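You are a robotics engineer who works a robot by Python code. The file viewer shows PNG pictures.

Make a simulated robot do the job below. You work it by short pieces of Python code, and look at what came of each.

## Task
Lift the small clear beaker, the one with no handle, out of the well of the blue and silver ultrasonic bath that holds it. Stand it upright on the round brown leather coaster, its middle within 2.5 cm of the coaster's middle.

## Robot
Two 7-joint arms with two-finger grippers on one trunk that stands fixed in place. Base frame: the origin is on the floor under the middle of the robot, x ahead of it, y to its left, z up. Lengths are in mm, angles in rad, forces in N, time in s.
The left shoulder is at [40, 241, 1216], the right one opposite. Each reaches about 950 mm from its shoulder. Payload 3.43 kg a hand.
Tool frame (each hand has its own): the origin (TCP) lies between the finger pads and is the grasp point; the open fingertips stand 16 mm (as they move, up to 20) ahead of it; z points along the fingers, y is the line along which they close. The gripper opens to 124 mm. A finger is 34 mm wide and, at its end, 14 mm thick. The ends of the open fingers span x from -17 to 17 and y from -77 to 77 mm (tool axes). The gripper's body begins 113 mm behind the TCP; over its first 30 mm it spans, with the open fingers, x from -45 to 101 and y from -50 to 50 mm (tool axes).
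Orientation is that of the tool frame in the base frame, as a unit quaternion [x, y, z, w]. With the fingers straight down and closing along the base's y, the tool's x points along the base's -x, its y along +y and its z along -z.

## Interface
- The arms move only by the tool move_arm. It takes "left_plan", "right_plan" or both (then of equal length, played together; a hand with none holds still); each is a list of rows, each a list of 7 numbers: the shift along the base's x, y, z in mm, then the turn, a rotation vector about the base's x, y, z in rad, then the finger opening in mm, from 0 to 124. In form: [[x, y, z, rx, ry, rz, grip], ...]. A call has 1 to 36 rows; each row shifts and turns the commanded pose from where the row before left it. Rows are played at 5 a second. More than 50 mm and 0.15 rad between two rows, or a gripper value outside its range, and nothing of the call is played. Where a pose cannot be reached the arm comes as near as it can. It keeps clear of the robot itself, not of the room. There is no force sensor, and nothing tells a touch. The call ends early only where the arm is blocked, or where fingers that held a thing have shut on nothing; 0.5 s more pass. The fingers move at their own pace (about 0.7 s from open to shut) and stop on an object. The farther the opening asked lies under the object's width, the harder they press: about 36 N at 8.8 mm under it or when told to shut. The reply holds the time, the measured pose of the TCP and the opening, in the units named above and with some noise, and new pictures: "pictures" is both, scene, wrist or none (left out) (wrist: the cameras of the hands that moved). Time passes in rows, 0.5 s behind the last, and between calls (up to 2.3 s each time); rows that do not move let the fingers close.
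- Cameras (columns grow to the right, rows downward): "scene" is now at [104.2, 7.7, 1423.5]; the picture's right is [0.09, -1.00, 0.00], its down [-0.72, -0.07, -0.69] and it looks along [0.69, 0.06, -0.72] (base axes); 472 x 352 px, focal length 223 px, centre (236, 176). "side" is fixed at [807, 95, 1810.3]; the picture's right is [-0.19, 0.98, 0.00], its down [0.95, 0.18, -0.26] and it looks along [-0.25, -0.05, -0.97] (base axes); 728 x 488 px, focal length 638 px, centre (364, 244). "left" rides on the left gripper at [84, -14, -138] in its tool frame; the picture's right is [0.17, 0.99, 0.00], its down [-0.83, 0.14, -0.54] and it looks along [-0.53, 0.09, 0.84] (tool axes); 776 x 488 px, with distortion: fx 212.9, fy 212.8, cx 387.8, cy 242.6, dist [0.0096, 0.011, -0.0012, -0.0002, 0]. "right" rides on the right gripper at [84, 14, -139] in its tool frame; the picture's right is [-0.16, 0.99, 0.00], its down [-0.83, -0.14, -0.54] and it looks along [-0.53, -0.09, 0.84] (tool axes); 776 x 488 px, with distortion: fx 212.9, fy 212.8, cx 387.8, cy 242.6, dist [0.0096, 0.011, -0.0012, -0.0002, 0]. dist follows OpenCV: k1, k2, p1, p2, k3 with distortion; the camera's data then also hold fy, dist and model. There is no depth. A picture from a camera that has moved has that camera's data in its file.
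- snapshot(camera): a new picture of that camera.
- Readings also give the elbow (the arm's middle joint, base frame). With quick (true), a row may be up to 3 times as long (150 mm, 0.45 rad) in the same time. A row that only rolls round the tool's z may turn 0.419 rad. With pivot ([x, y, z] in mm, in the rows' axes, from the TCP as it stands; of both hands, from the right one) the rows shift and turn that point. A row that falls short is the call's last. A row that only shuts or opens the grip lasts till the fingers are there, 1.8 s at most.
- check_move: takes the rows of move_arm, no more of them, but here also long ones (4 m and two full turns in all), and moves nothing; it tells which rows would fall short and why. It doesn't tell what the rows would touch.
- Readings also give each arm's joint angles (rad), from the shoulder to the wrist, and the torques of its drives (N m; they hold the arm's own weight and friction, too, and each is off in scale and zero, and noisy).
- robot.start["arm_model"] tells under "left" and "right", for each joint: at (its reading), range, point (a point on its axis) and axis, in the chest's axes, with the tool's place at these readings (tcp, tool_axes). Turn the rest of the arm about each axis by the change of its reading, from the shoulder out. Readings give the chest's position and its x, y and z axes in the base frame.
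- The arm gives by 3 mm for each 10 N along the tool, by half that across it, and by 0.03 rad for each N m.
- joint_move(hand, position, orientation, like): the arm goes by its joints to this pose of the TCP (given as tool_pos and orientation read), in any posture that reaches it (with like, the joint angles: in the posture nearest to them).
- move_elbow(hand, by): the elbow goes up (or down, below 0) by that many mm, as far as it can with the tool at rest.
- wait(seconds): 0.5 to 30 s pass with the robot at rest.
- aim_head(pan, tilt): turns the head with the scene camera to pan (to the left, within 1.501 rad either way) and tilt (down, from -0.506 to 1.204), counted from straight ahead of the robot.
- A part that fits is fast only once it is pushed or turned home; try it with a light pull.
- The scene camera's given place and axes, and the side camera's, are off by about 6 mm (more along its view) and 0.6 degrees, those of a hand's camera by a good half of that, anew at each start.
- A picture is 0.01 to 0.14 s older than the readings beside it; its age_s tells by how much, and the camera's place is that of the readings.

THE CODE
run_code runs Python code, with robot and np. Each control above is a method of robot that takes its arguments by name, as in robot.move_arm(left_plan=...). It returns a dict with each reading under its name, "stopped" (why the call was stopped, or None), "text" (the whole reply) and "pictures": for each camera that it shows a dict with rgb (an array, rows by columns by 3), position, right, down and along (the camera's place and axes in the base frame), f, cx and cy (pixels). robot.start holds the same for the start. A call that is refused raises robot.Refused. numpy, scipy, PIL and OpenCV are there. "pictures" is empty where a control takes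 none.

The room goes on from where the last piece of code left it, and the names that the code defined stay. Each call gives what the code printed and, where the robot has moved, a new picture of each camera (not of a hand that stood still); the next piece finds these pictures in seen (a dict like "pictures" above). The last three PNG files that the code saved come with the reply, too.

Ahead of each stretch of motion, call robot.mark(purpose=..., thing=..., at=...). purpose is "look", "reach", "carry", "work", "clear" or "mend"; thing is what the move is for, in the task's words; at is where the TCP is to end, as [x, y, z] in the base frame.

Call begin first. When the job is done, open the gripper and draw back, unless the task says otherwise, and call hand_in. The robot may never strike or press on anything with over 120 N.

Request:
begin()

```text
The code runs in /workdir/runs/start0.
time_s: 0.0
left_tool_pos: [417.7, 258.4, 1155.0]
left_orientation: [-0.05, 0.999, -0.001, 0.001]
left_width: 123.9
left_joint angles: [2.009, 0.99, -1.552, 2.035, -1.991, 2.26, -2.761]
left_joint torques: [16.12, -3.27, 8.88, -2.25, 0.02, -0.02, -0.05]
left_elbow: [248.0, 529.8, 1314.7]
right_tool_pos: [400.2, -115.5, 1106.4]
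right_orientation: [-0.048, 0.999, 0.002, 0.0]
right_width: 123.9
right_joint angles: [1.742, 0.642, -1.354, 2.096, -2.073, 2.215, -2.527]
right_joint torques: [17.83, -0.58, 7.91, -2.18, -0.12, 0.1, -0.12]
right_elbow: [346.3, -436.1, 1277.5]
chest position: [-0.1, -0.2, 1215.0]
chest axes: [[1.0, 0.0, 0.0], [0.0, 1.0, 0.0], [0.0, 0.0, 1.0]]
head pan, tilt: [0.091, 0.803]
at 0 s; pictures: scene, right, left, side
```

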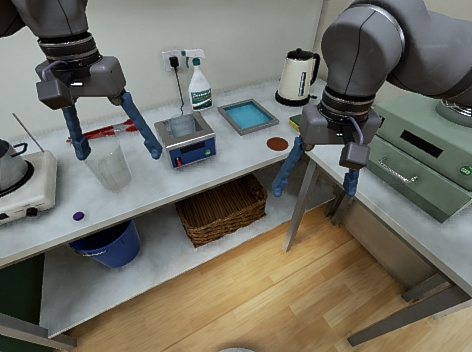

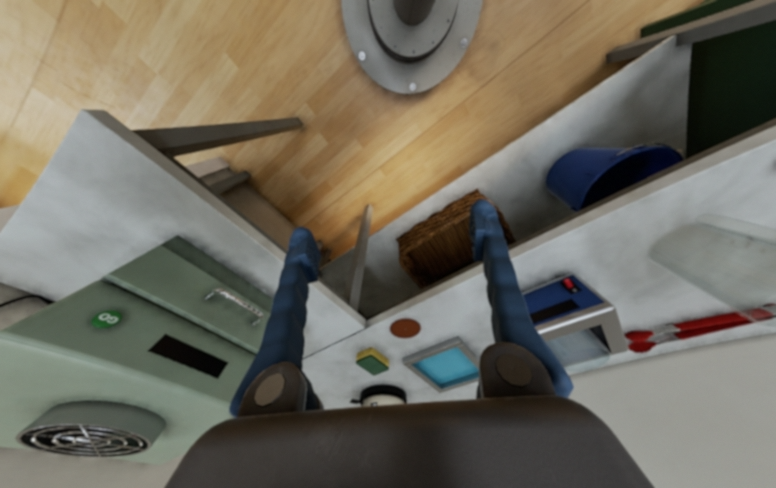

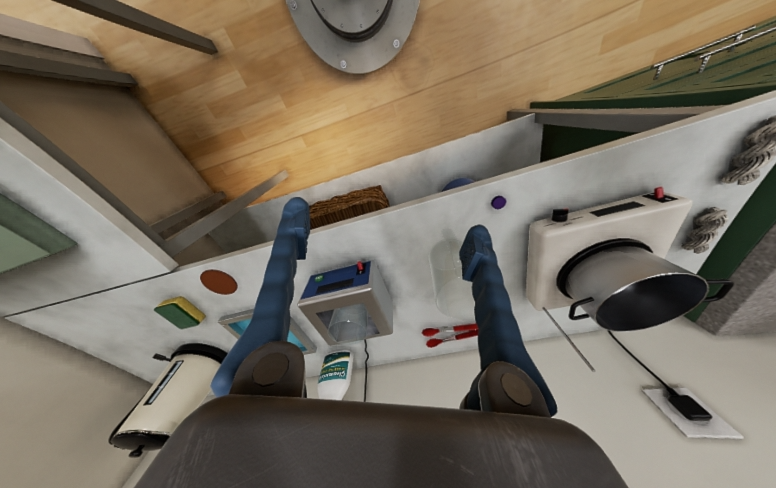

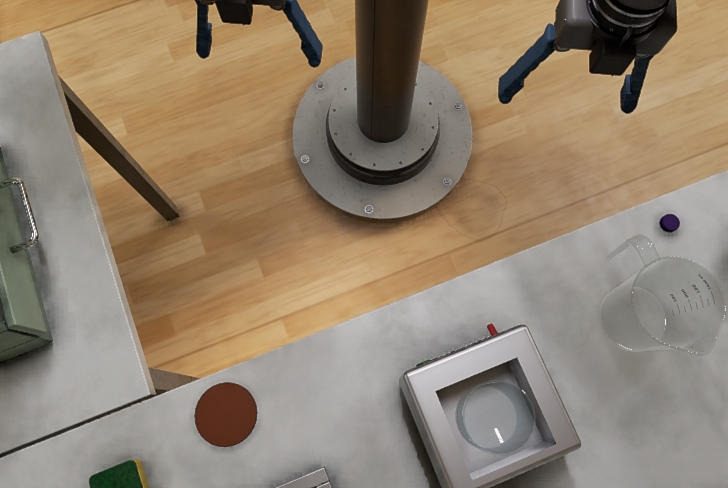

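```python
from PIL import Image
import cv2
S=robot.start
print(S.keys())
for k,p in S['pictures'].items():
    print(k,{a:(b if a!='rgb' else b.shape) for a,b in p.items()})
print(S['arm_model'])
def crop(p,box,s,name):
    im=Image.fromarray(p['rgb']).crop(box); im=im.resize((im.width*s,im.height*s),Image.BICUBIC); im.save(name)
P=S['pictures']
crop(P['side'],(390,310,600,488),5,'a.png')
crop(P['scene'],(140,90,310,190),6,'b.png')
crop(P['left'],(280,240,420,360),7,'c.png')
```

```text
dict_keys(['stopped', 'text', 'time_s', 'left_tool_pos', 'left_orientation', 'left_width', 'left_joint angles', 'left_joint torques', 'left_elbow', 'right_tool_pos', 'right_orientation', 'right_width', 'right_joint angles', 'right_joint torques', 'right_elbow', 'chest position', 'chest axes', 'head pan, tilt', 'pictures', 'arm_model'])
scene {'position': array([ 104.2,    7.7, 1423.5]), 'right': array([ 0.0913, -0.9958,  0.    ]), 'down': array([-0.7165, -0.0657, -0.6945]), 'along': array([ 0.6915,  0.0634, -0.7195]), 'f': 223.1, 'cx': 236.0, 'cy': 176.0, 'age_s': 0.035, 'rgb': (352, 472, 3)}
right {'position': array([ 316.1, -109.4, 1242.2]), 'right': array([ 6.980e-02,  9.976e-01, -3.000e-04]), 'down': array([ 0.8403, -0.0587,  0.539 ]), 'along': array([ 0.5377, -0.0378, -0.8422]), 'f': 212.9, 'cx': 387.8, 'cy': 242.6, 'fy': 212.8, 'dist': array([ 0.0096,  0.011 , -0.0012, -0.0002,  0.    ]), 'model': 'radial', 'age_s': 0.029, 'rgb': (488, 776, 3)}
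left {'position': array([ 337.3,  234.9, 1293.6]), 'right': array([-2.614e-01,  9.653e-01, -9.000e-04]), 'down': array([0.8125, 0.2205, 0.5395]), 'along': array([ 0.521 ,  0.1403, -0.8419]), 'f': 212.9, 'cx': 387.8, 'cy': 242.6, 'fy': 212.8, 'dist': array([ 0.0096,  0.011 , -0.0012, -0.0002,  0.    ]), 'model': 'radial', 'age_s': 0.034, 'rgb': (488, 776, 3)}
side {'position': array([ 807. ,   95. , 1810.3]), 'right': array([-0.1877,  0.9822,  0.    ]), 'down': array([ 0.9495,  0.1814, -0.2559]), 'along': array([-0.2514, -0.048 , -0.9667]), 'f': 638.3, 'cx': 364.0, 'cy': 244.0, 'age_s': 0.044, 'rgb': (488, 728, 3)}
{'left': {'at': [2.00818, 0.98925, -1.55177, 2.03558, -1.9909, 2.26055, -2.76181], 'range': [[-1.15192, 2.96706], [-0.40143, 2.56563], [-2.56563, 2.56563], [0.03491, 2.51327], [-2.86234, 2.86234], [-2.86234, 2.86234], [-3.00197, 3.00197]], 'point': [[40.0, 168.3, 0.0], [40.0, 241.2, 0.0], [94.7, 333.1, 25.6], [245.6, 530.2, 96.8], [317.5, 453.7, 132.7], [418.5, 257.8, 184.2], [418.5, 257.8, 129.2]], 'axis': [[0.0, -1.0, 0.0], [-0.4236, 0.0, 0.9058], [-0.4976, -0.8356, -0.2327], [0.4379, -0.0104, -0.899], [-0.4463, 0.8655, -0.2274], [0.2391, 0.8325, 0.4997], [0.0, 0.0005, 1.0]], 'slides': [False, False, False, False, False, False, False], 'tcp': [418.5, 257.7, -60.8], 'tool_axes': [[-0.995, -0.0999, 0.0], [-0.0999, 0.995, -0.0005], [0.0, -0.0005, -1.0]]}, 'right': {'at': [1.74131, 0.64211, -1.35455, 2.09562, -2.07293, 2.2143, -2.52654], 'range': [[-1.15192, 2.96706], [-0.40143, 2.56563], [-2.56563, 2.56563], [0.03491, 2.51327], [-2.86234, 2.86234], [-2.86234, 2.86234], [-3.00197, 3.00197]], 'point': [[40.0, -168.4, 0.0], [40.0, -241.3, 0.0], [126.7, -307.1, 14.9], [345.9, -436.2, 59.5], [383.4, -336.1, 89.4], [399.7, -115.1, 134.8], [399.6, -115.0, 79.8]], 'axis':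 [[0.0, -1.0, 0.0], [0.1696, 0.0, -0.9855], [0.7892, -0.5989, 0.1358], [-0.2923, -0.1719, 0.9407], [0.0719, 0.977, 0.2008], [-0.566, 0.6562, -0.499], [-0.0006, 0.0012, -1.0]], 'slides': [False, False, False, False, False, False, False], 'tcp': [399.5, -114.8, -110.2], 'tool_axes': [[-0.9953, -0.0967, 0.0005], [-0.0967, 0.9953, 0.0012], [-0.0006, 0.0012, -1.0]]}}
at 0 s; pictures: a.png, b.png, c.png
```

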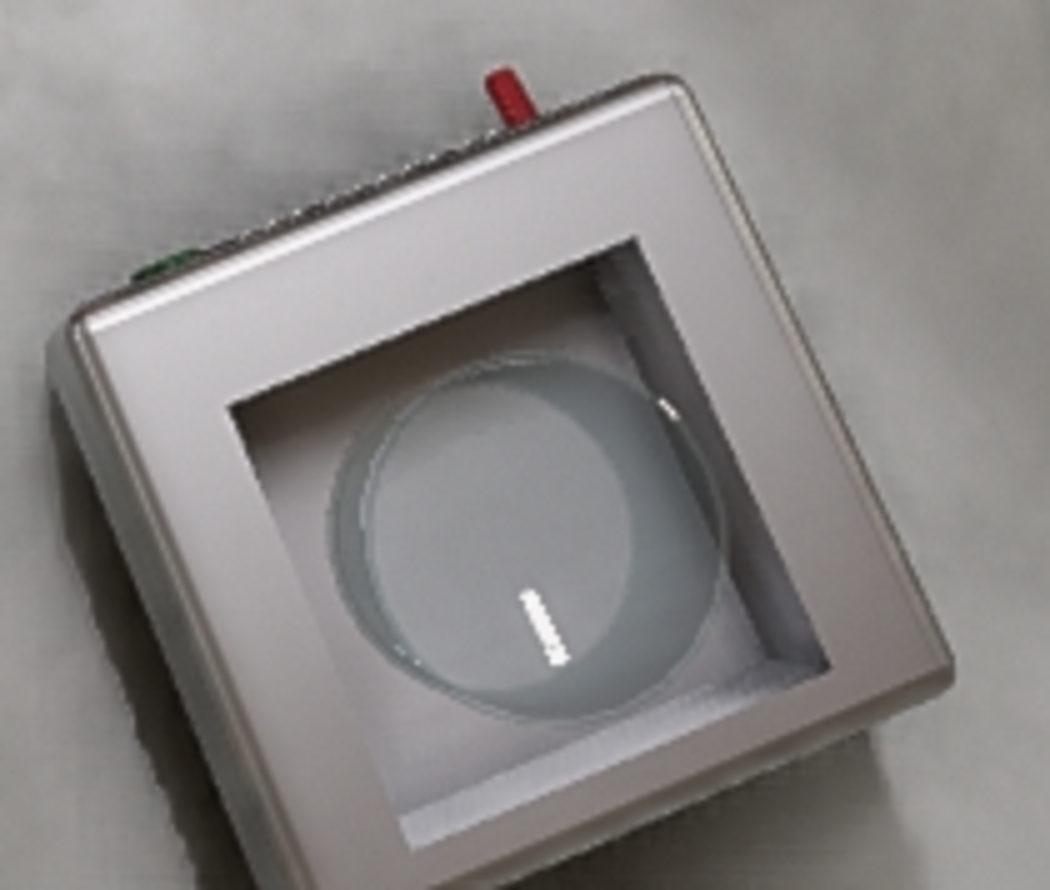

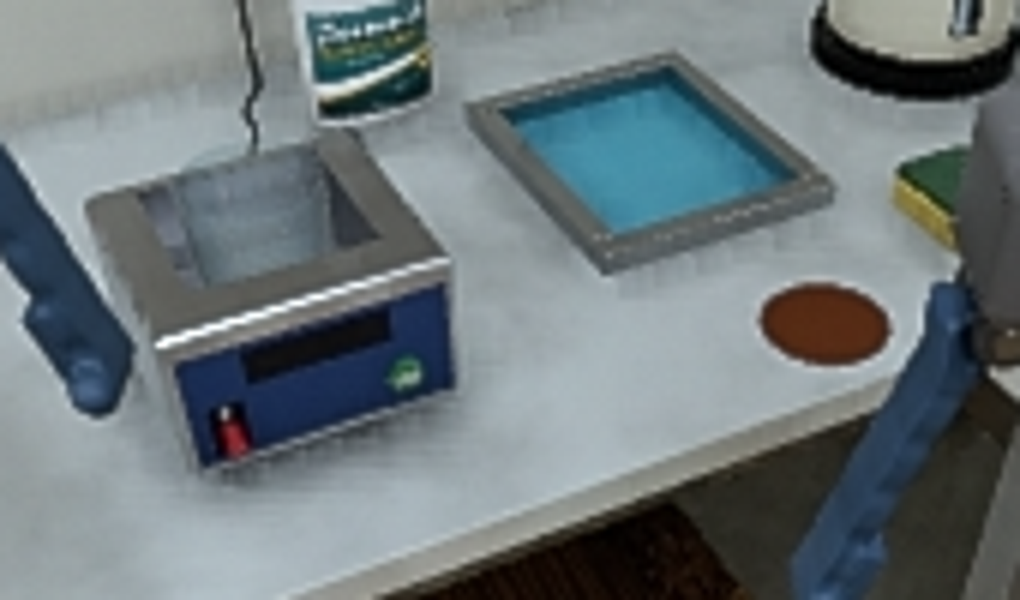

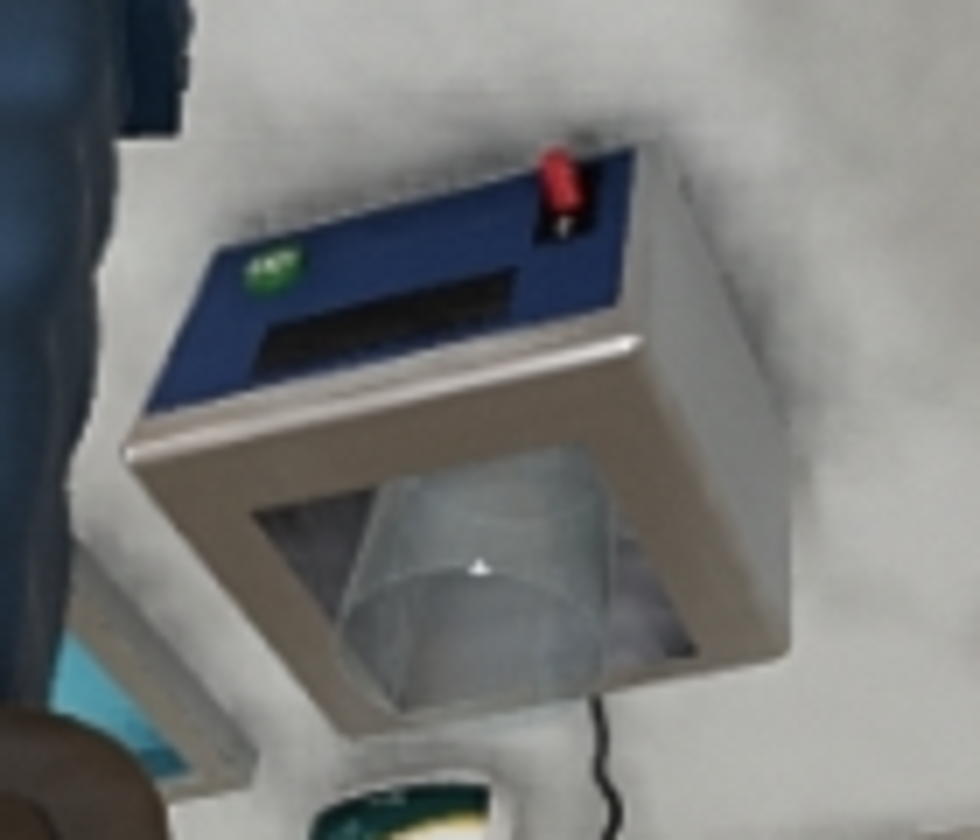

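```python
from scipy.spatial.transform import Rotation as Rot
def ray(p,u,v):
    if 'dist' in p:
        K=np.array([[p['f'],0,p['cx']],[0,p['fy'],p['cy']],[0,0,1]])
        x,y=cv2.undistortPoints(np.array([[[u,v]]],float),K,np.array(p['dist']))[0,0]
    else: x,y=(u-p['cx'])/p['f'],(v-p['cy'])/p['f']
    d=p['along']+x*p['right']+y*p['down']; return np.array(p['position']),d/np.linalg.norm(d)
def proj(p,X):
    X=np.atleast_2d(X)-p['position']; c=np.stack([X@p['right'],X@p['down'],X@p['along']],1)
    if 'dist' in p:
        K=np.array([[p['f'],0,p['cx']],[0,p['fy'],p['cy']],[0,0,1]])
        return cv2.projectPoints(c,np.zeros(3),np.zeros(3),K,np.array(p['dist']))[0][:,0]
    return c[:,:2]/c[:,2:]*p['f']+[p['cx'],p['cy']]
def tri(rs):
    A=np.zeros((3,3));b=np.zeros(3)
    for o,d in rs:
        M=np.eye(3)-np.outer(d,d);A+=M;b+=M@o
    X=np.linalg.solve(A,b)
    return X.round(1),[round(float(np.linalg.norm(np.cross(X-o,d))),1) for o,d in rs]
def atz(r,z):
    o,d=r; return o+d*(z-o[2])/d[2]
sd=lambda u,v:ray(P['side'],390+u/5-.5,310+v/5-.5)
sc=lambda u,v:ray(P['scene'],140+u/6-.5,90+v/6-.5)
lf=lambda u,v:ray(P['left'],280+u/7-.5,240+v/7-.5)
print('A',tri([sd(230,405),sc(383,237),lf(252,512)]))
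print('B',tri([sd(638,237),sc(190,290),lf(585,440)]))
print('C',tri([sd(830,668),sc(135,188),lf(697,655)]))
print('D',tri([sd(408,848),sc(318,138),lf(395,712)]))
print('outer near right',tri([sd(85,325),sc(448,262),lf(128,455)]))
print('outer near left',tri([sd(675,88),sc(160,345),lf(640,343)]))
print('switch',tri([sd(500,72),sc(235,452),lf(555,155)]))
print('coaster',tri([ray(P['side'],225.5,414),sc(825,323),ray(P['left'],218.5,281.5),ray(P['right'],405,327.5)]))
print('purple',tri([ray(P['side'],669,222),ray(P['scene'],78,215),ray(P['left'],498,202)]))
crop(P['side'],(170,360,290,470),8,'a.png')
crop(P['right'],(500,260,660,390),6,'b.png')
```

```text
A (array([761.5, 181.2, 970.8]), [1.6, 3.4, 2.0])
B (array([699.5, 278.7, 971.2]), [1.8, 3.8, 2.2])
C (array([796.3, 340. , 972.2]), [2.5, 5.5, 3.2])
D (array([858.6, 241.3, 973.8]), [1.9, 4.0, 2.6])
outer near right (array([748.3, 140.8, 966.3]), [1.1, 3.8, 3.0])
outer near left (array([658.6, 285.4, 965.1]), [2.3, 3.5, 2.5])
switch (array([650.4, 251.6, 895.5]), [3.1, 5.9, 3.2])
coaster (array([844.2, -97.4, 863.6]), [2.6, 5.4, 2.9, 1.3])
purple (array([438.8, 505.4, 867.1]), [1.5, 4.2, 3.5])
at 0 s; pictures: a.png, b.png
```

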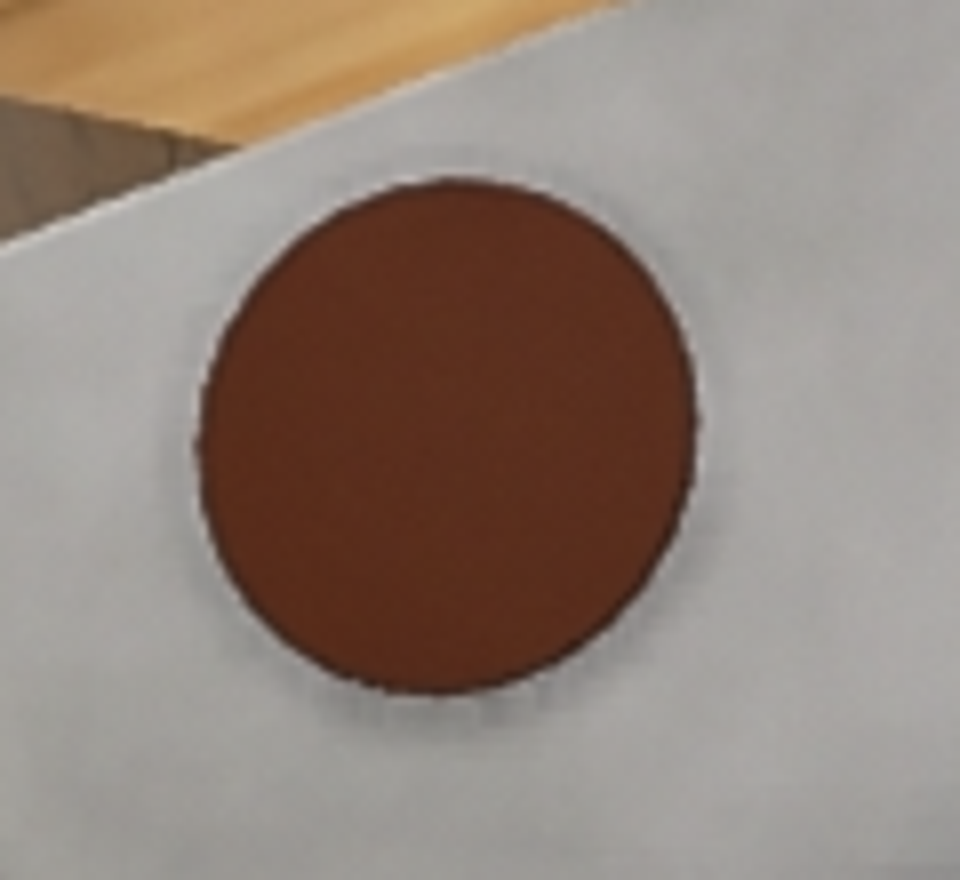

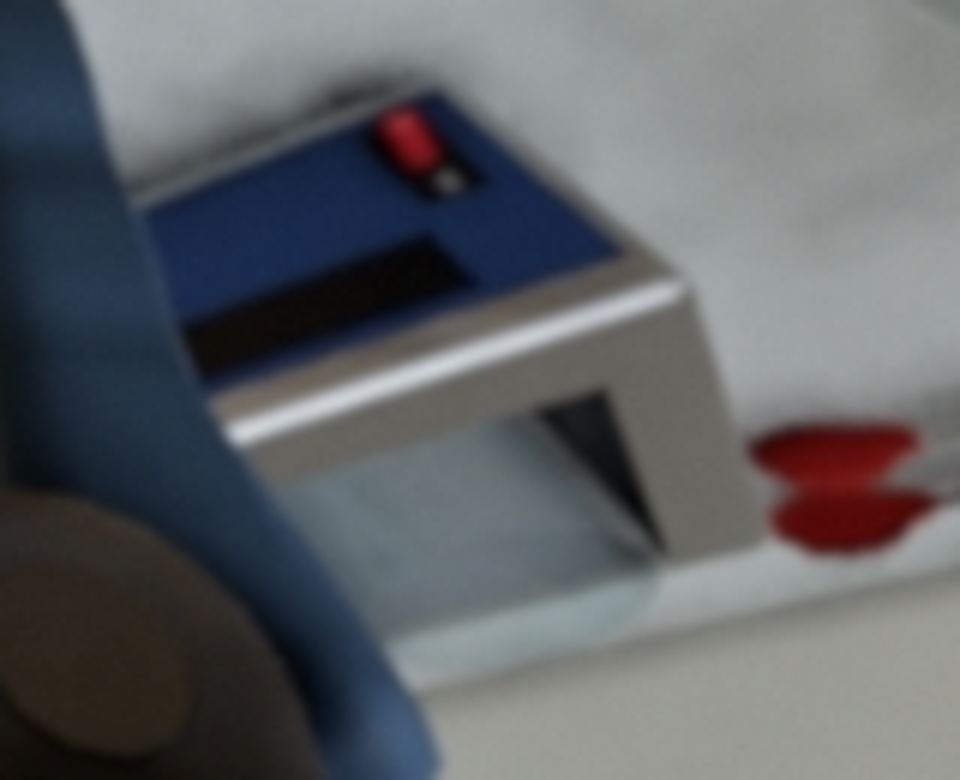

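```python
from scipy.optimize import least_squares
rt=lambda u,v:ray(P['right'],500+u/6-.5,260+v/6-.5)
rs=[sd(*q) for q in [(362,520),(400,415),(530,350),(668,405),(727,540),(690,660),(560,724),(402,657)]]
rl=[lf(*q) for q in [(337,640),(400,578),(480,567),(570,592),(609,660),(400,715)]]
rc=[sc(*q) for q in [(178,178),(215,152),(270,142),(325,162)]]
rr=[rt(*q) for q in [(660,590),(610,640),(520,668)]]
def fit(rays):
    def res(x):
        return [np.linalg.norm(atz(r,x[2])[:2]-x[:2])-x[3] for r in rays]
    s=least_squares(res,[780,260,1000,45]);return s.x.round(1),np.round(s.fun,1)
print(fit(rs+rl));print(fit(rs+rl+rc));print(fit(rs+rl+rr))
def overlay(p,box,s,name,circles=[],pts=[],gain=1):
    a=np.array(Image.fromarray(p['rgb']).crop(box).resize(((box[2]-box[0])*s,(box[3]-box[1])*s),Image.BICUBIC))
    if gain!=1: a=np.clip((a.astype(float)-a.mean())*gain+128,0,255).astype(np.uint8)
    t=np.linspace(0,2*np.pi,40)
    L=list(pts)
    for c in circles: L+=list(np.stack([c[0]+c[3]*np.cos(t),c[1]+c[3]*np.sin(t),c[2]+0*t],1))
    if L:
      for u,v in proj(p,np.array(L,float)):
        cv2.circle(a,(int((u+.5-box[0])*s),int((v+.5-box[1])*s)),2,(255,0,0),-1)
    Image.fromarray(a).save(name)
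c=fit(rs+rl)[0]
overlay(P['side'],(420,340,570,488),7,'a.png',[c],gain=2)
overlay(P['left'],(300,280,400,360),10,'b.png',[c],gain=2)
overlay(P['scene'],(150,100,220,170),12,'c.png',[c],gain=2)
# well floor corner
for z in (870,880,890,900,910): print(z,atz(sd(765,655),z),atz(sd(598,275),z))
```

```text
(array([780.3, 258.7, 996.7,  44.5]), array([ 0.9,  0.9,  0.5,  0.4, -0.1, -0.2, -0.6,  1.9, -1. , -2.1, -0.7,
        1.3, -0.4, -0.7]))
(array([780. , 259.4, 994.7,  43.8]), array([ 2. ,  1.8,  1.1,  0.9,  0.4,  0.5,  0.5,  3.1,  1. , -3.1, -2.8,
       -0.7, -0.3,  3.5,  4.1, -2.6, -5.5, -4. ]))
(array([779.8, 258.8, 999. ,  44.9]), array([ 0.9,  0.5, -0.5, -0.9, -1.2, -0.8, -0.6,  2.1, -1.7, -0.5,  1.4,
        2.9, -0.7, -4. , -2.9,  2.7,  3.5]))
870 [796.57821388 349.09317591 870.        ] [700.63197077 289.09965018 870.        ]
880 [796.68904857 346.39091943 880.        ] [701.76318453 287.03541908 880.        ]
890 [796.79988326 343.68866296 890.        ] [702.89439828 284.97118799 890.        ]
900 [796.91071795 340.98640649 900.        ] [704.02561203 282.90695689 900.        ]
910 [797.02155264 338.28415002 910.        ] [705.15682579 280.84272579 910.        ]
at 0 s; pictures: a.png, b.png, c.png
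```

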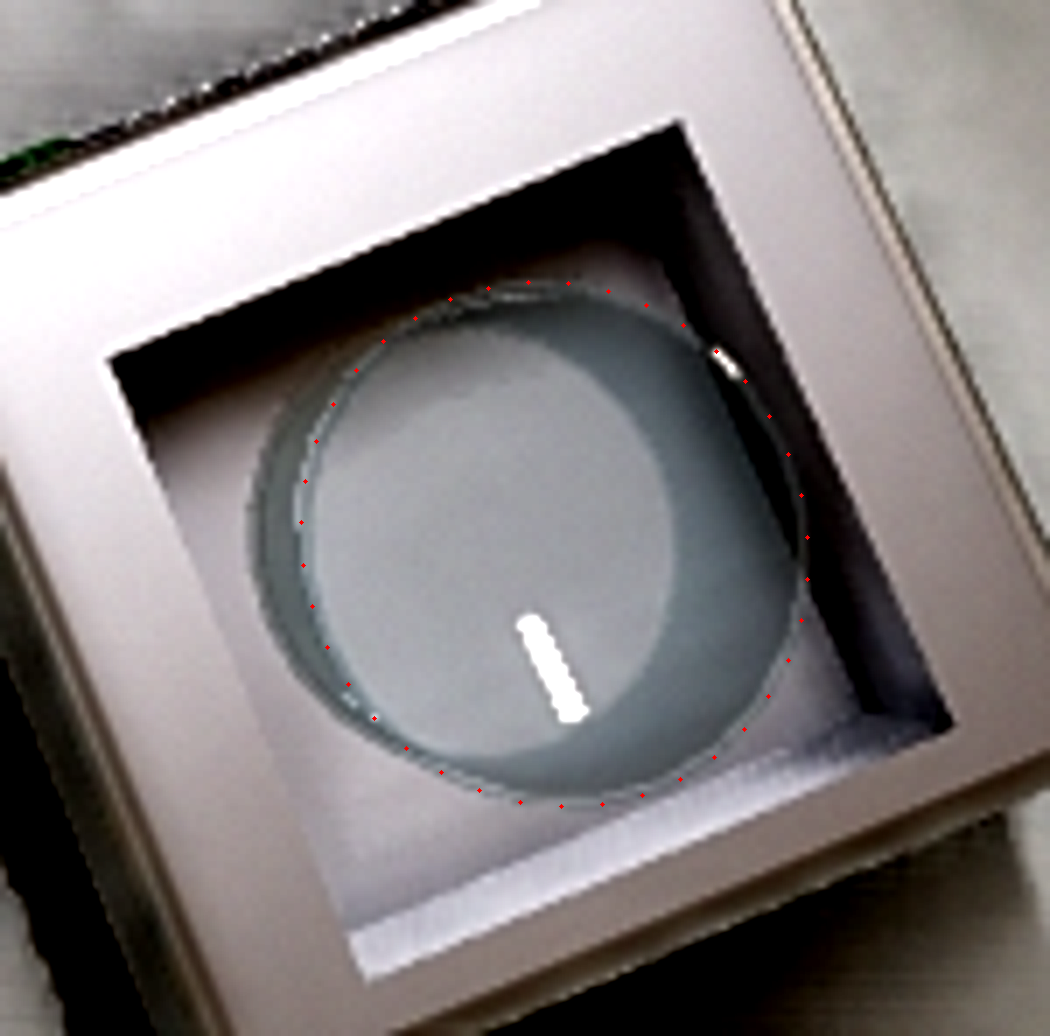

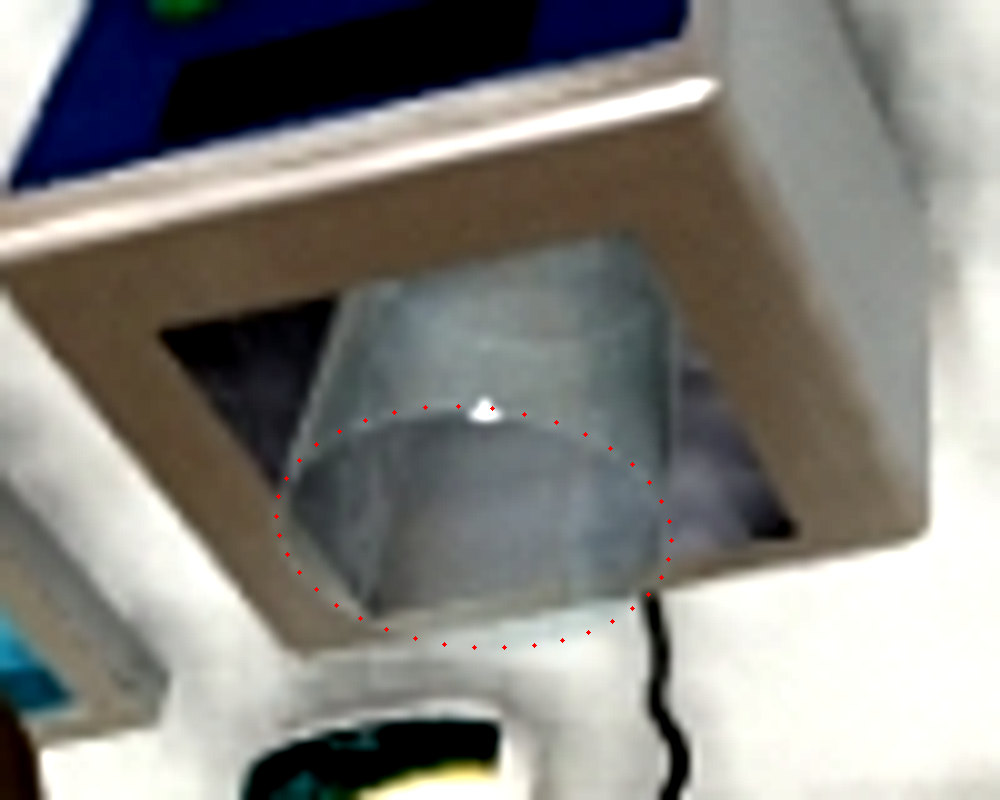

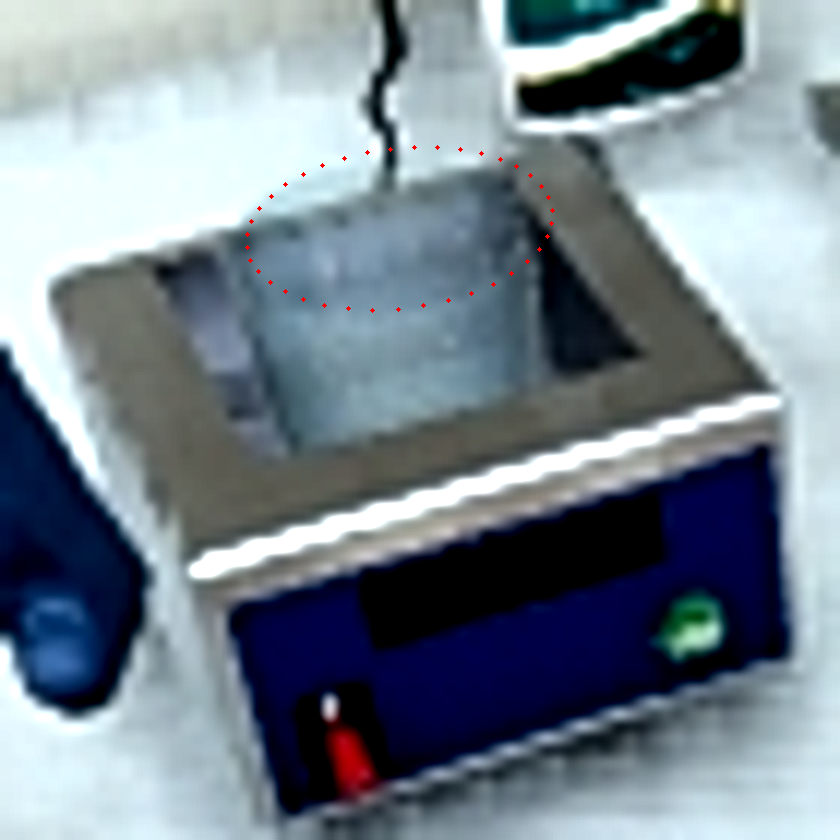

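```python
def Rtool(az,tilt,flip=False):
    az,tilt=np.radians([az,tilt])
    z=np.array([np.sin(tilt)*np.cos(az),np.sin(tilt)*np.sin(az),-np.cos(tilt)])
    y=np.array([-np.sin(az),np.cos(az),0])*(-1 if flip else 1)
    return Rot.from_matrix(np.stack([np.cross(y,z),y,z],1))
p0=np.array(S['left_tool_pos']);R0=Rot.from_quat(S['left_orientation'])
def longrows(p,R,wps):
    rows=[]
    for q,Q,g in wps:
        rows.append([*(np.array(q)-p),*(Q*R.inv()).as_rotvec(),g]);p=np.array(q,float);R=Q
    return [[float(x) for x in r] for r in rows]
for flip in (False,True):
  for tilt in (45,50,55,60,65):
    a=Rtool(5,tilt,flip);b=Rtool(-23,tilt,flip)
    w=[([720,254,1070],a,124),([780,259,999],a,124),([780,259,1100],a,124),([835,-60,1080],b,124),([844,-97,952],b,124)]
    try:
        r=robot.check_move(left_plan=longrows(p0,R0,w));print(flip,tilt,r['text'])
    except robot.Refused as e: print(flip,tilt,'ref',e)
overlay(P['side'],(420,340,570,488),7,'a.png',[(780.3,258.7,908,44)],gain=2)
overlay(P['left'],(300,280,400,360),10,'b.png',[(780.3,258.7,908,44)],gain=2)
crop(P['scene'],(20,20,180,180),6,'c.png')
```

```text
False 45 left hand would fall short: row 5 (row 5: joint 7 at its end (1 is at the shoulder); short by 23.0 mm and 0.0 rad; no clear posture reaches the last pose from here)
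False 50 every row is in reach
False 55 every row is in reach
False 60 every row is in reach
False 65 left hand would fall short: row 1, 2, 3 (row 1: joint 3, 5 at its end (1 is at the shoulder); short by 18.0 mm and 0.07 rad; another posture of the arm reaches the last pose)
True 45 left hand would fall short: row 5 (row 5: the arm is stretched; short by 10.0 mm and 0.0 rad; no clear posture reaches the last pose from here)
True 50 every row is in reach
True 55 every row is in reach
True 60 left hand would fall short: row 2 (row 2: joint 5 at its end (1 is at the shoulder); short by 13.0 mm and 0.0 rad; another posture of the arm reaches the last pose)
True 65 left hand would fall short: row 1, 2, 3, 4 (row 1: joint 5 at its end (1 is at the shoulder); short by 44.0 mm and 0.436 rad; another posture of the arm reaches the last pose)
at 0 s; pictures: scene, side, a.png, b.png, c.png
```

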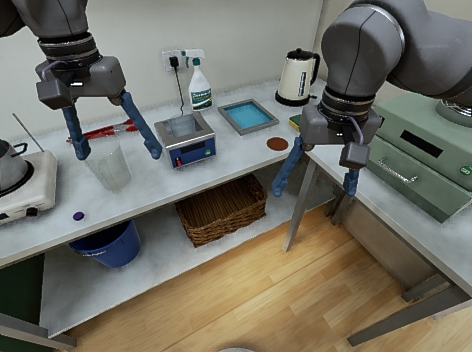

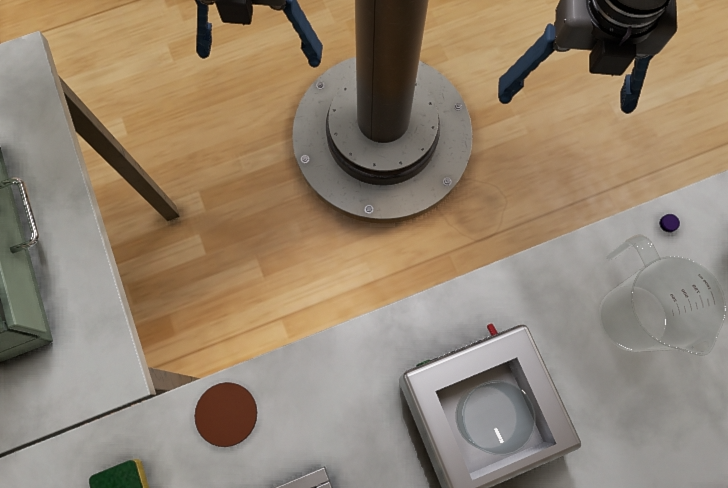

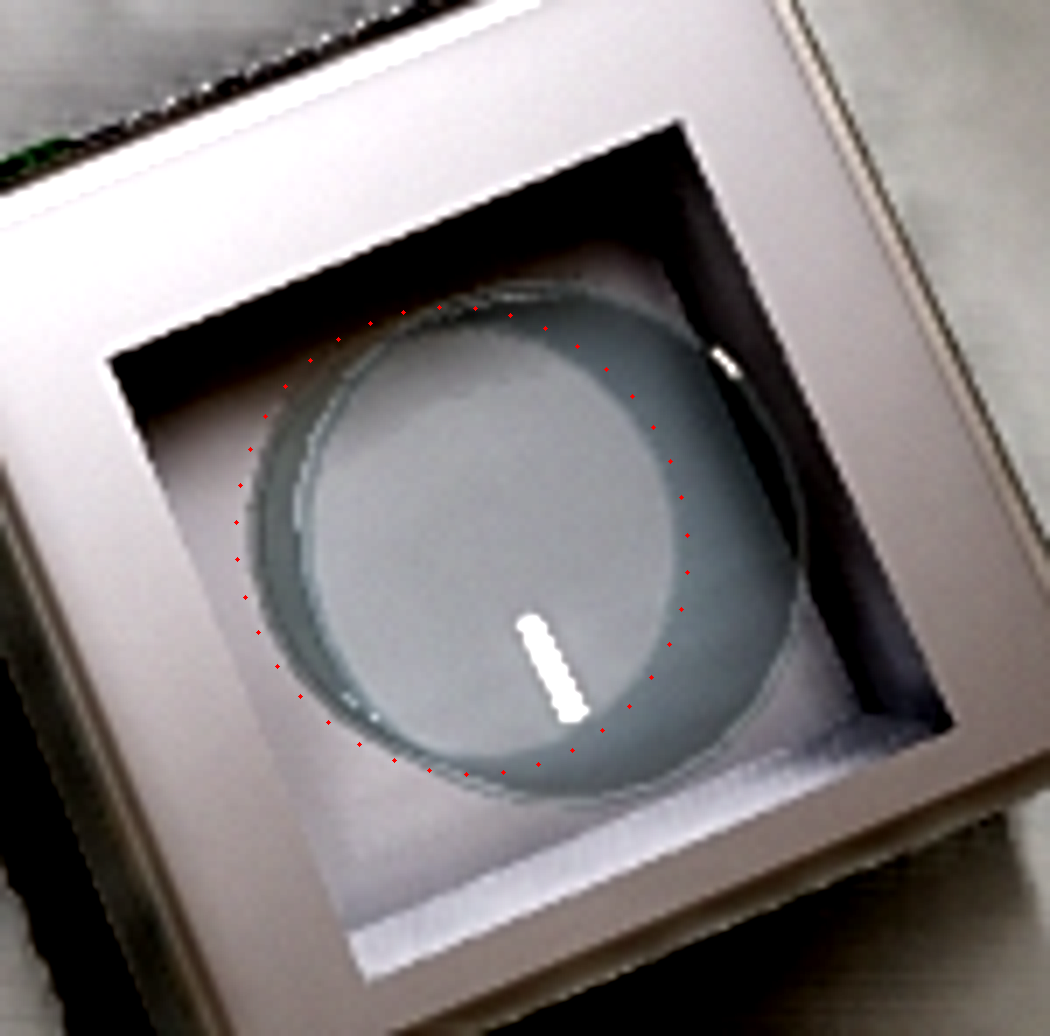

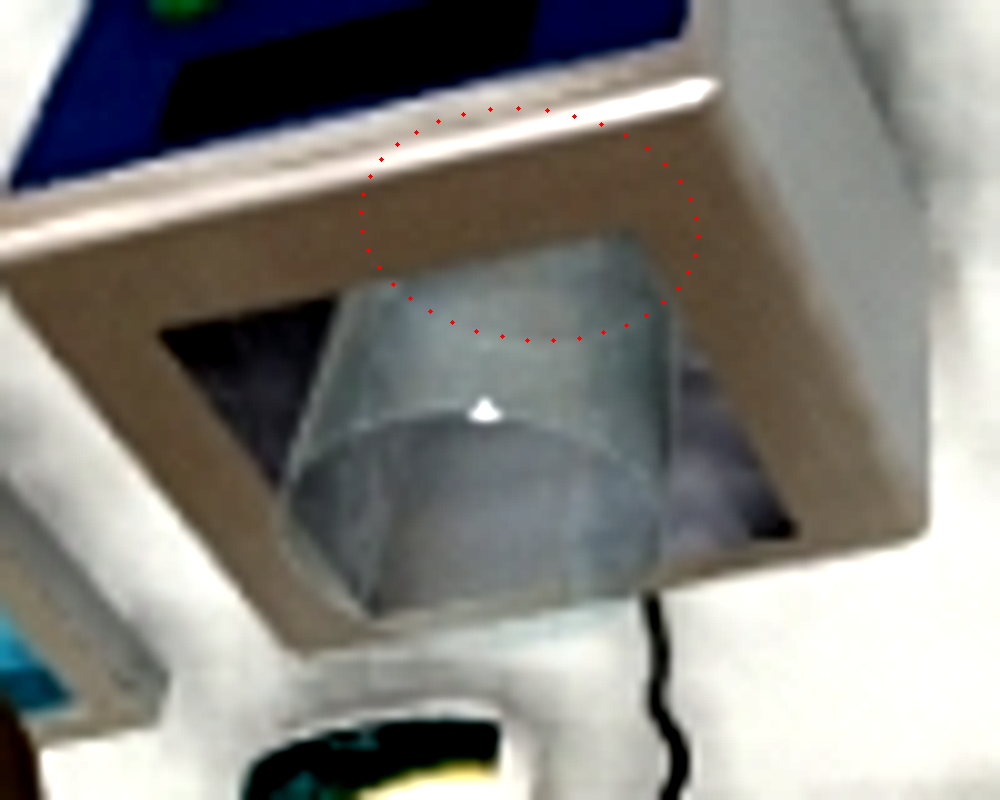

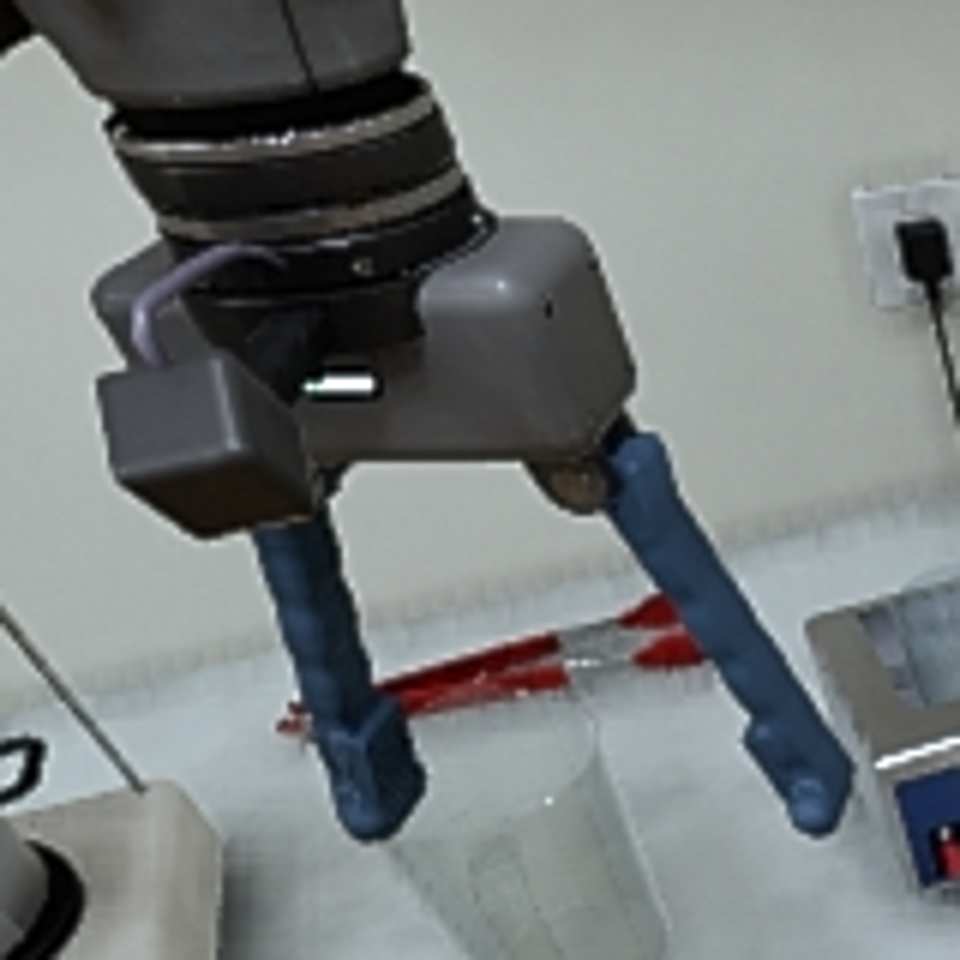

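```python
def tp(p,R,pts): return np.array(p)+R.apply(np.array(pts,float))
fp=[(x,y,z) for x in(-17,17) for y in(-77,-62,62,77) for z in(16,)]+[(0,62,0),(0,-62,0)]
overlay(P['side'],(480,0,690,130),6,'a.png',pts=tp(p0,R0,fp))
overlay(P['left'],(200,170,580,430),3,'b.png',pts=tp(p0,R0,fp))
overlay(P['side'],(180,0,340,90),7,'c.png',pts=tp(S['right_tool_pos'],Rot.from_quat(S['right_orientation']),fp))
```

```text
at 0 s; pictures: a.png, b.png, c.png
```

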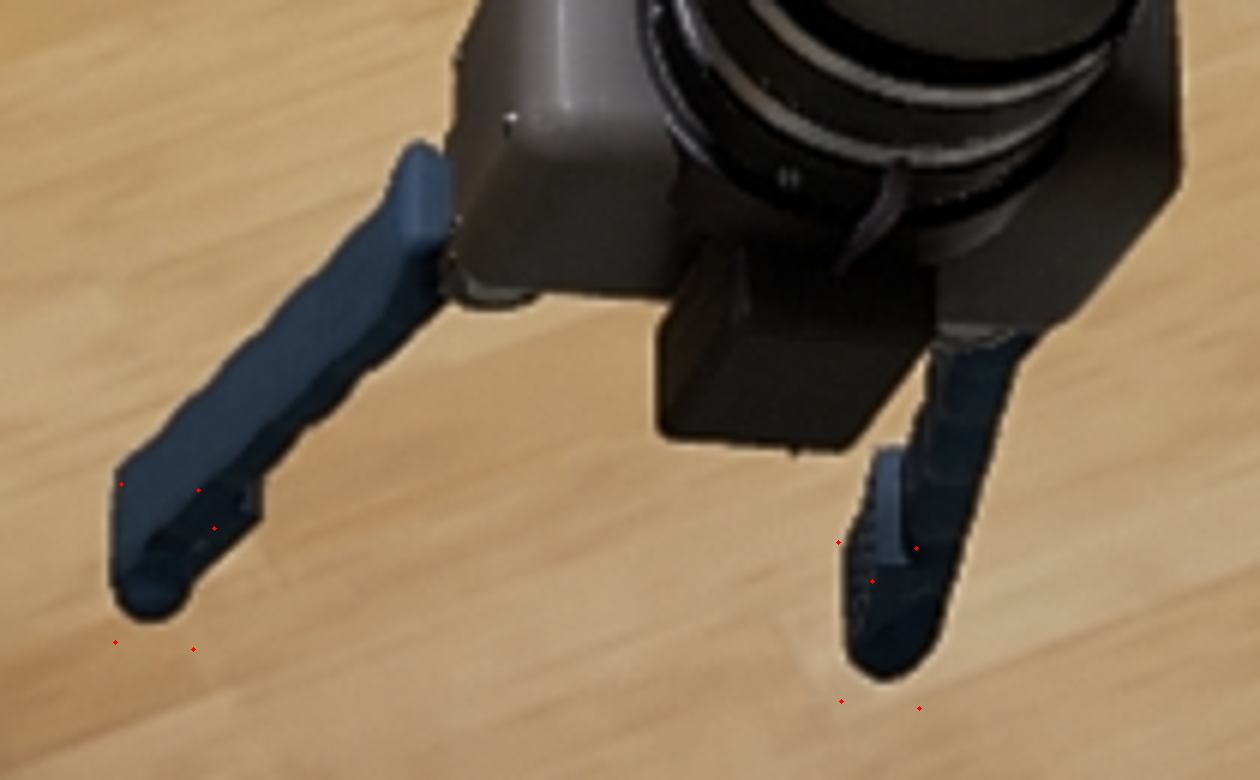

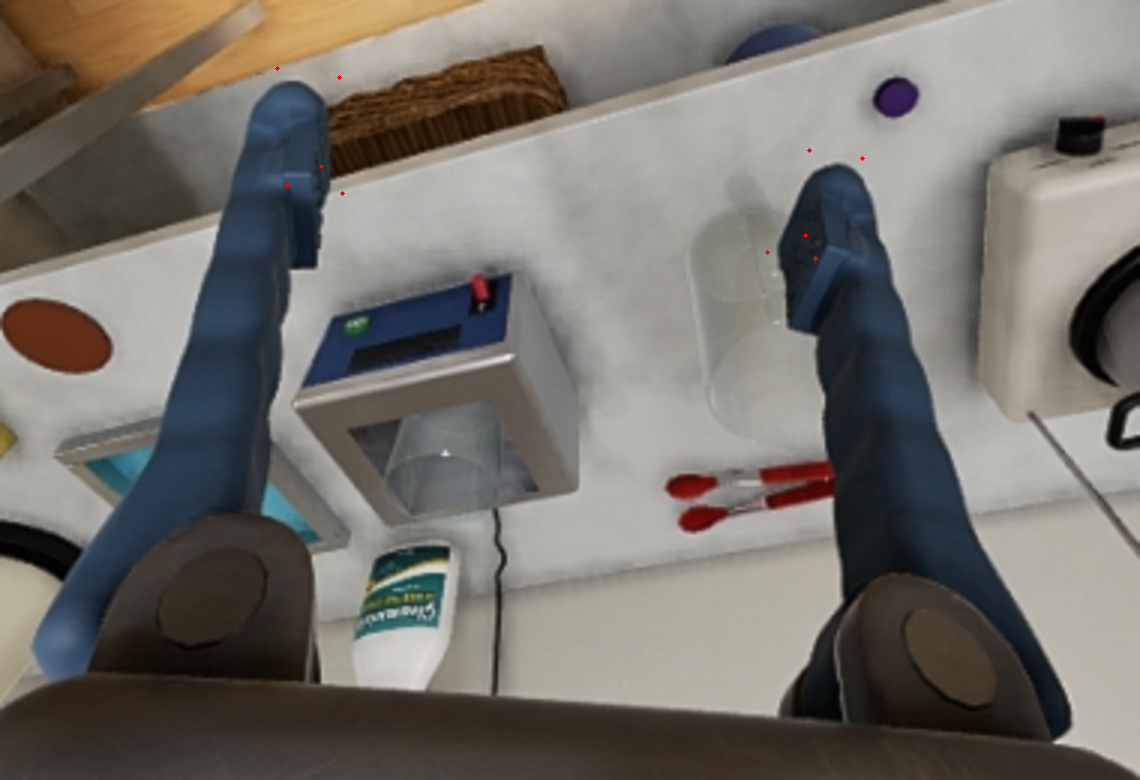

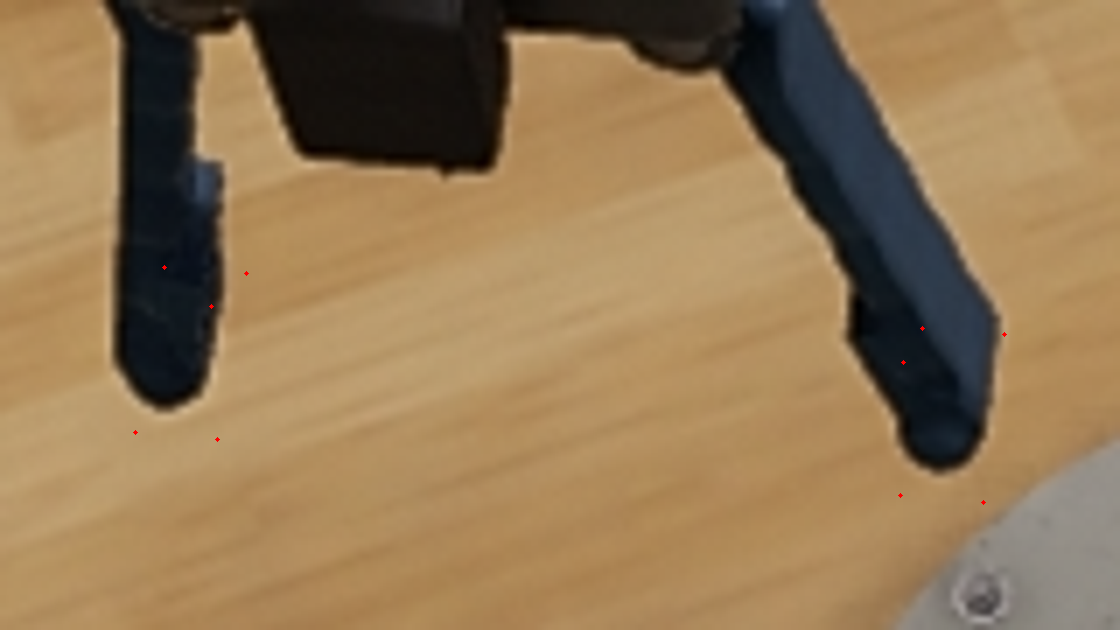

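```python
from scipy.spatial.transform import Slerp
def ease(n):
    t=np.linspace(0,1,n+1);return t*t*(3-2*t)
def bez(ctrl,s):
    c=[np.array(x,float) for x in ctrl]
    while len(c)>1: c=[a*(1-s)+b*s for a,b in zip(c[:-1],c[1:])]
    return c[0]
def path(ctrl,Ra,Rb,ga,gb,n):
    ss=ease(n);sl=Slerp([0,1],Rot.concatenate([Ra,Rb]))
    return longrows(np.array(ctrl[0],float),Ra,[(bez(ctrl,s),sl(min(s,1)),ga+(gb-ga)*s) for s in ss[1:]])
G=np.array([780,259,997.])
for tilt in (52,54,56):
    a=Rtool(-12,tilt);b=Rtool(-23,tilt)
    pre=G-a.apply([0,0,65])+[0,0,15]
    w=[(pre,a,112),(G,a,112),(G+[0,0,100],a,112),([835,-60,1080],b,112),([844,-97,948],b,112),(np.array([844,-97,948])-b.apply([0,0,110])+[0,0,50],b,124)]
    print(tilt,pre,robot.check_move(left_plan=longrows(p0,R0,w))['text'])
```

```text
52 [ 729.89859618  269.64938213 1052.0179959 ] every row is in reach
54 [ 728.56302792  269.93326593 1050.2060414 ] every row is in reach
56 [ 727.29012769  270.20382922 1048.34753873] every row is in reach
at 0 s; pictures: scene, side
```

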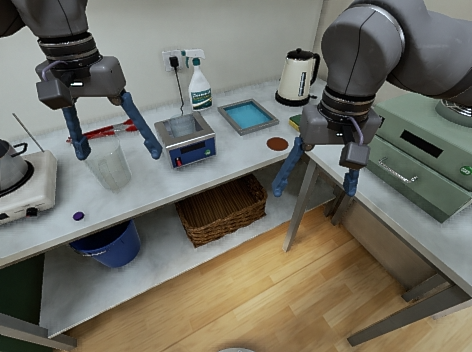

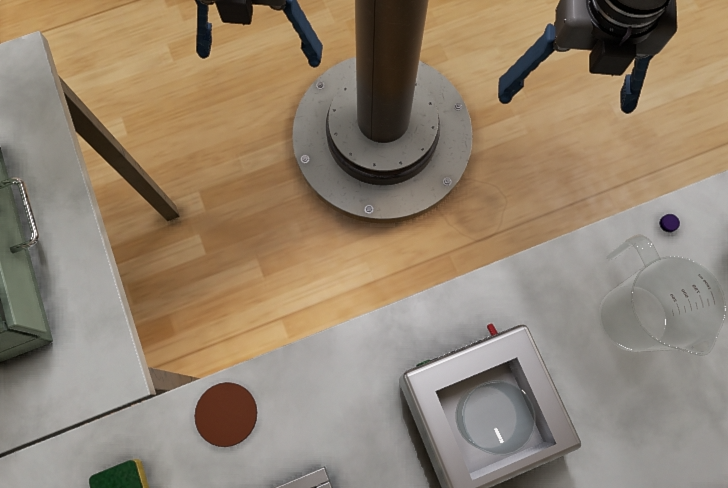

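```python
Ra=Rtool(-12,54);Rb=Rtool(-23,54)
pre=G-Ra.apply([0,0,65])+[0,0,12]
rows=path([p0,[610,272,1135],pre],R0,Ra,124,114,14)
print(np.abs(np.linalg.norm(np.array(rows)[:,:3],axis=1)).max(), np.linalg.norm(np.array(rows)[:,3:6],axis=1).max())
ck=robot.check_move(left_plan=rows)['text'];print(ck)
if 'every row' in ck:
    robot.mark(purpose="reach",thing="small clear beaker",at=G.tolist())
    r=robot.move_arm(left_plan=rows);print(r['text'])
```

```text
35.59168556346339 0.10494981366981972
every row is in reach
time_s: 3.5
left_tool_pos: [728.5, 268.8, 1046.9]
left_orientation: [0.092, 0.887, -0.048, 0.45]
left_width: 113.3
left_joint angles: [1.436, 0.951, -1.454, 1.735, -2.532, 0.983, -2.59]
left_joint torques: [20.81, 1.44, 10.8, 2.01, -0.53, -0.69, 0.04]
left_elbow: [275.2, 521.5, 1187.3]
right_tool_pos: [400.2, -115.5, 1106.4]
right_orientation: [-0.048, 0.999, 0.002, 0.0]
right_width: 123.9
right_joint angles: [1.742, 0.642, -1.354, 2.096, -2.073, 2.215, -2.527]
right_joint torques: [17.46, -0.61, 8.14, -2.29, -0.16, 0.04, -0.08]
right_elbow: [346.3, -436.1, 1277.5]
left joints allow a turn about the tool's z of: [1.222, -6.109]
chest position: [-0.1, -0.2, 1215.0]
chest axes: [[1.0, 0.0, 0.0], [0.0, 1.0, 0.0], [0.0, 0.0, 1.0]]
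head pan, tilt: [0.091, 0.803]
at 3 s; pictures: scene, left, side
```

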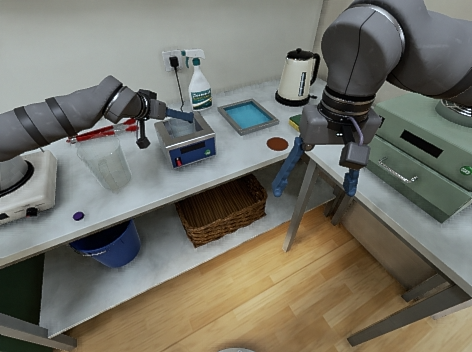

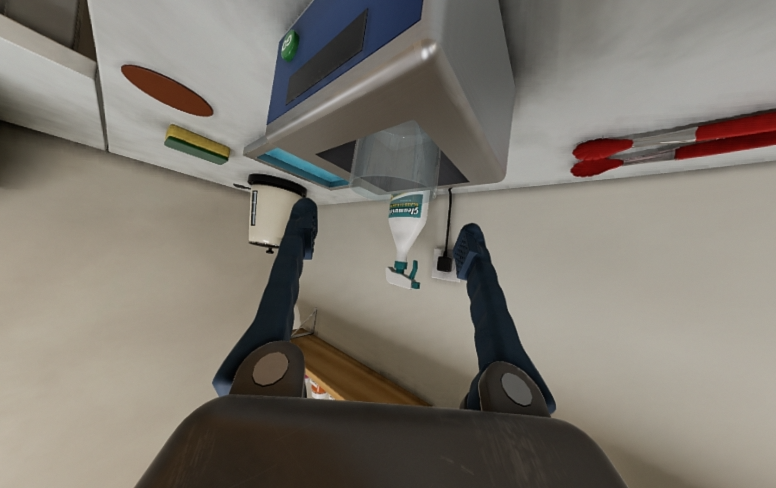

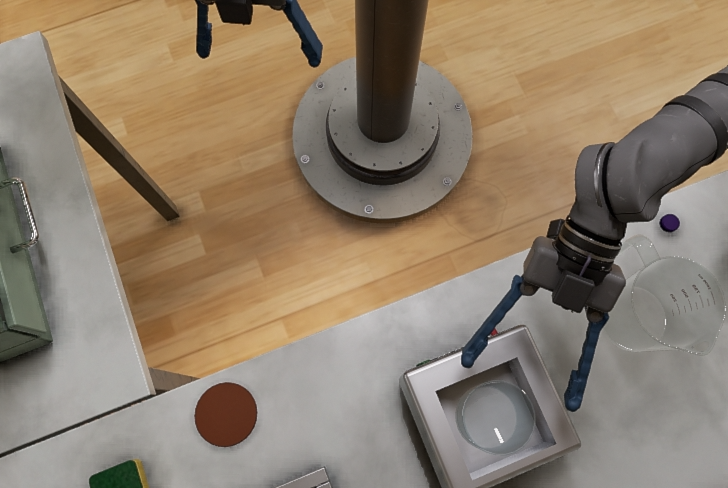

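```python
Q=dict(seen)
p1=np.array(r['left_tool_pos']);R1=Rot.from_quat(r['left_orientation'])
W=[(761.5,181.2,972),(699.5,278.7,972),(796.3,340,972),(858.6,241.3,972)]
overlay(Q['left'],(300,100,490,220),7,'a.png',[c],pts=W,gain=1.5)
fp=[(0,y,z) for y in(-57,57) for z in(0,17)]+[(0,0,0)]
overlay(Q['side'],(430,270,630,488),5,'b.png',[c],pts=tp(p1,R1,fp))
overlay(Q['left'],(100,40,250,170),7,'c.png',[(844.2,-97.4,863.6,45)])
print(Q['left']['position'])
```

```text
[ 568.9  289.7 1060.8]
at 3 s; pictures: a.png, b.png, c.png
```

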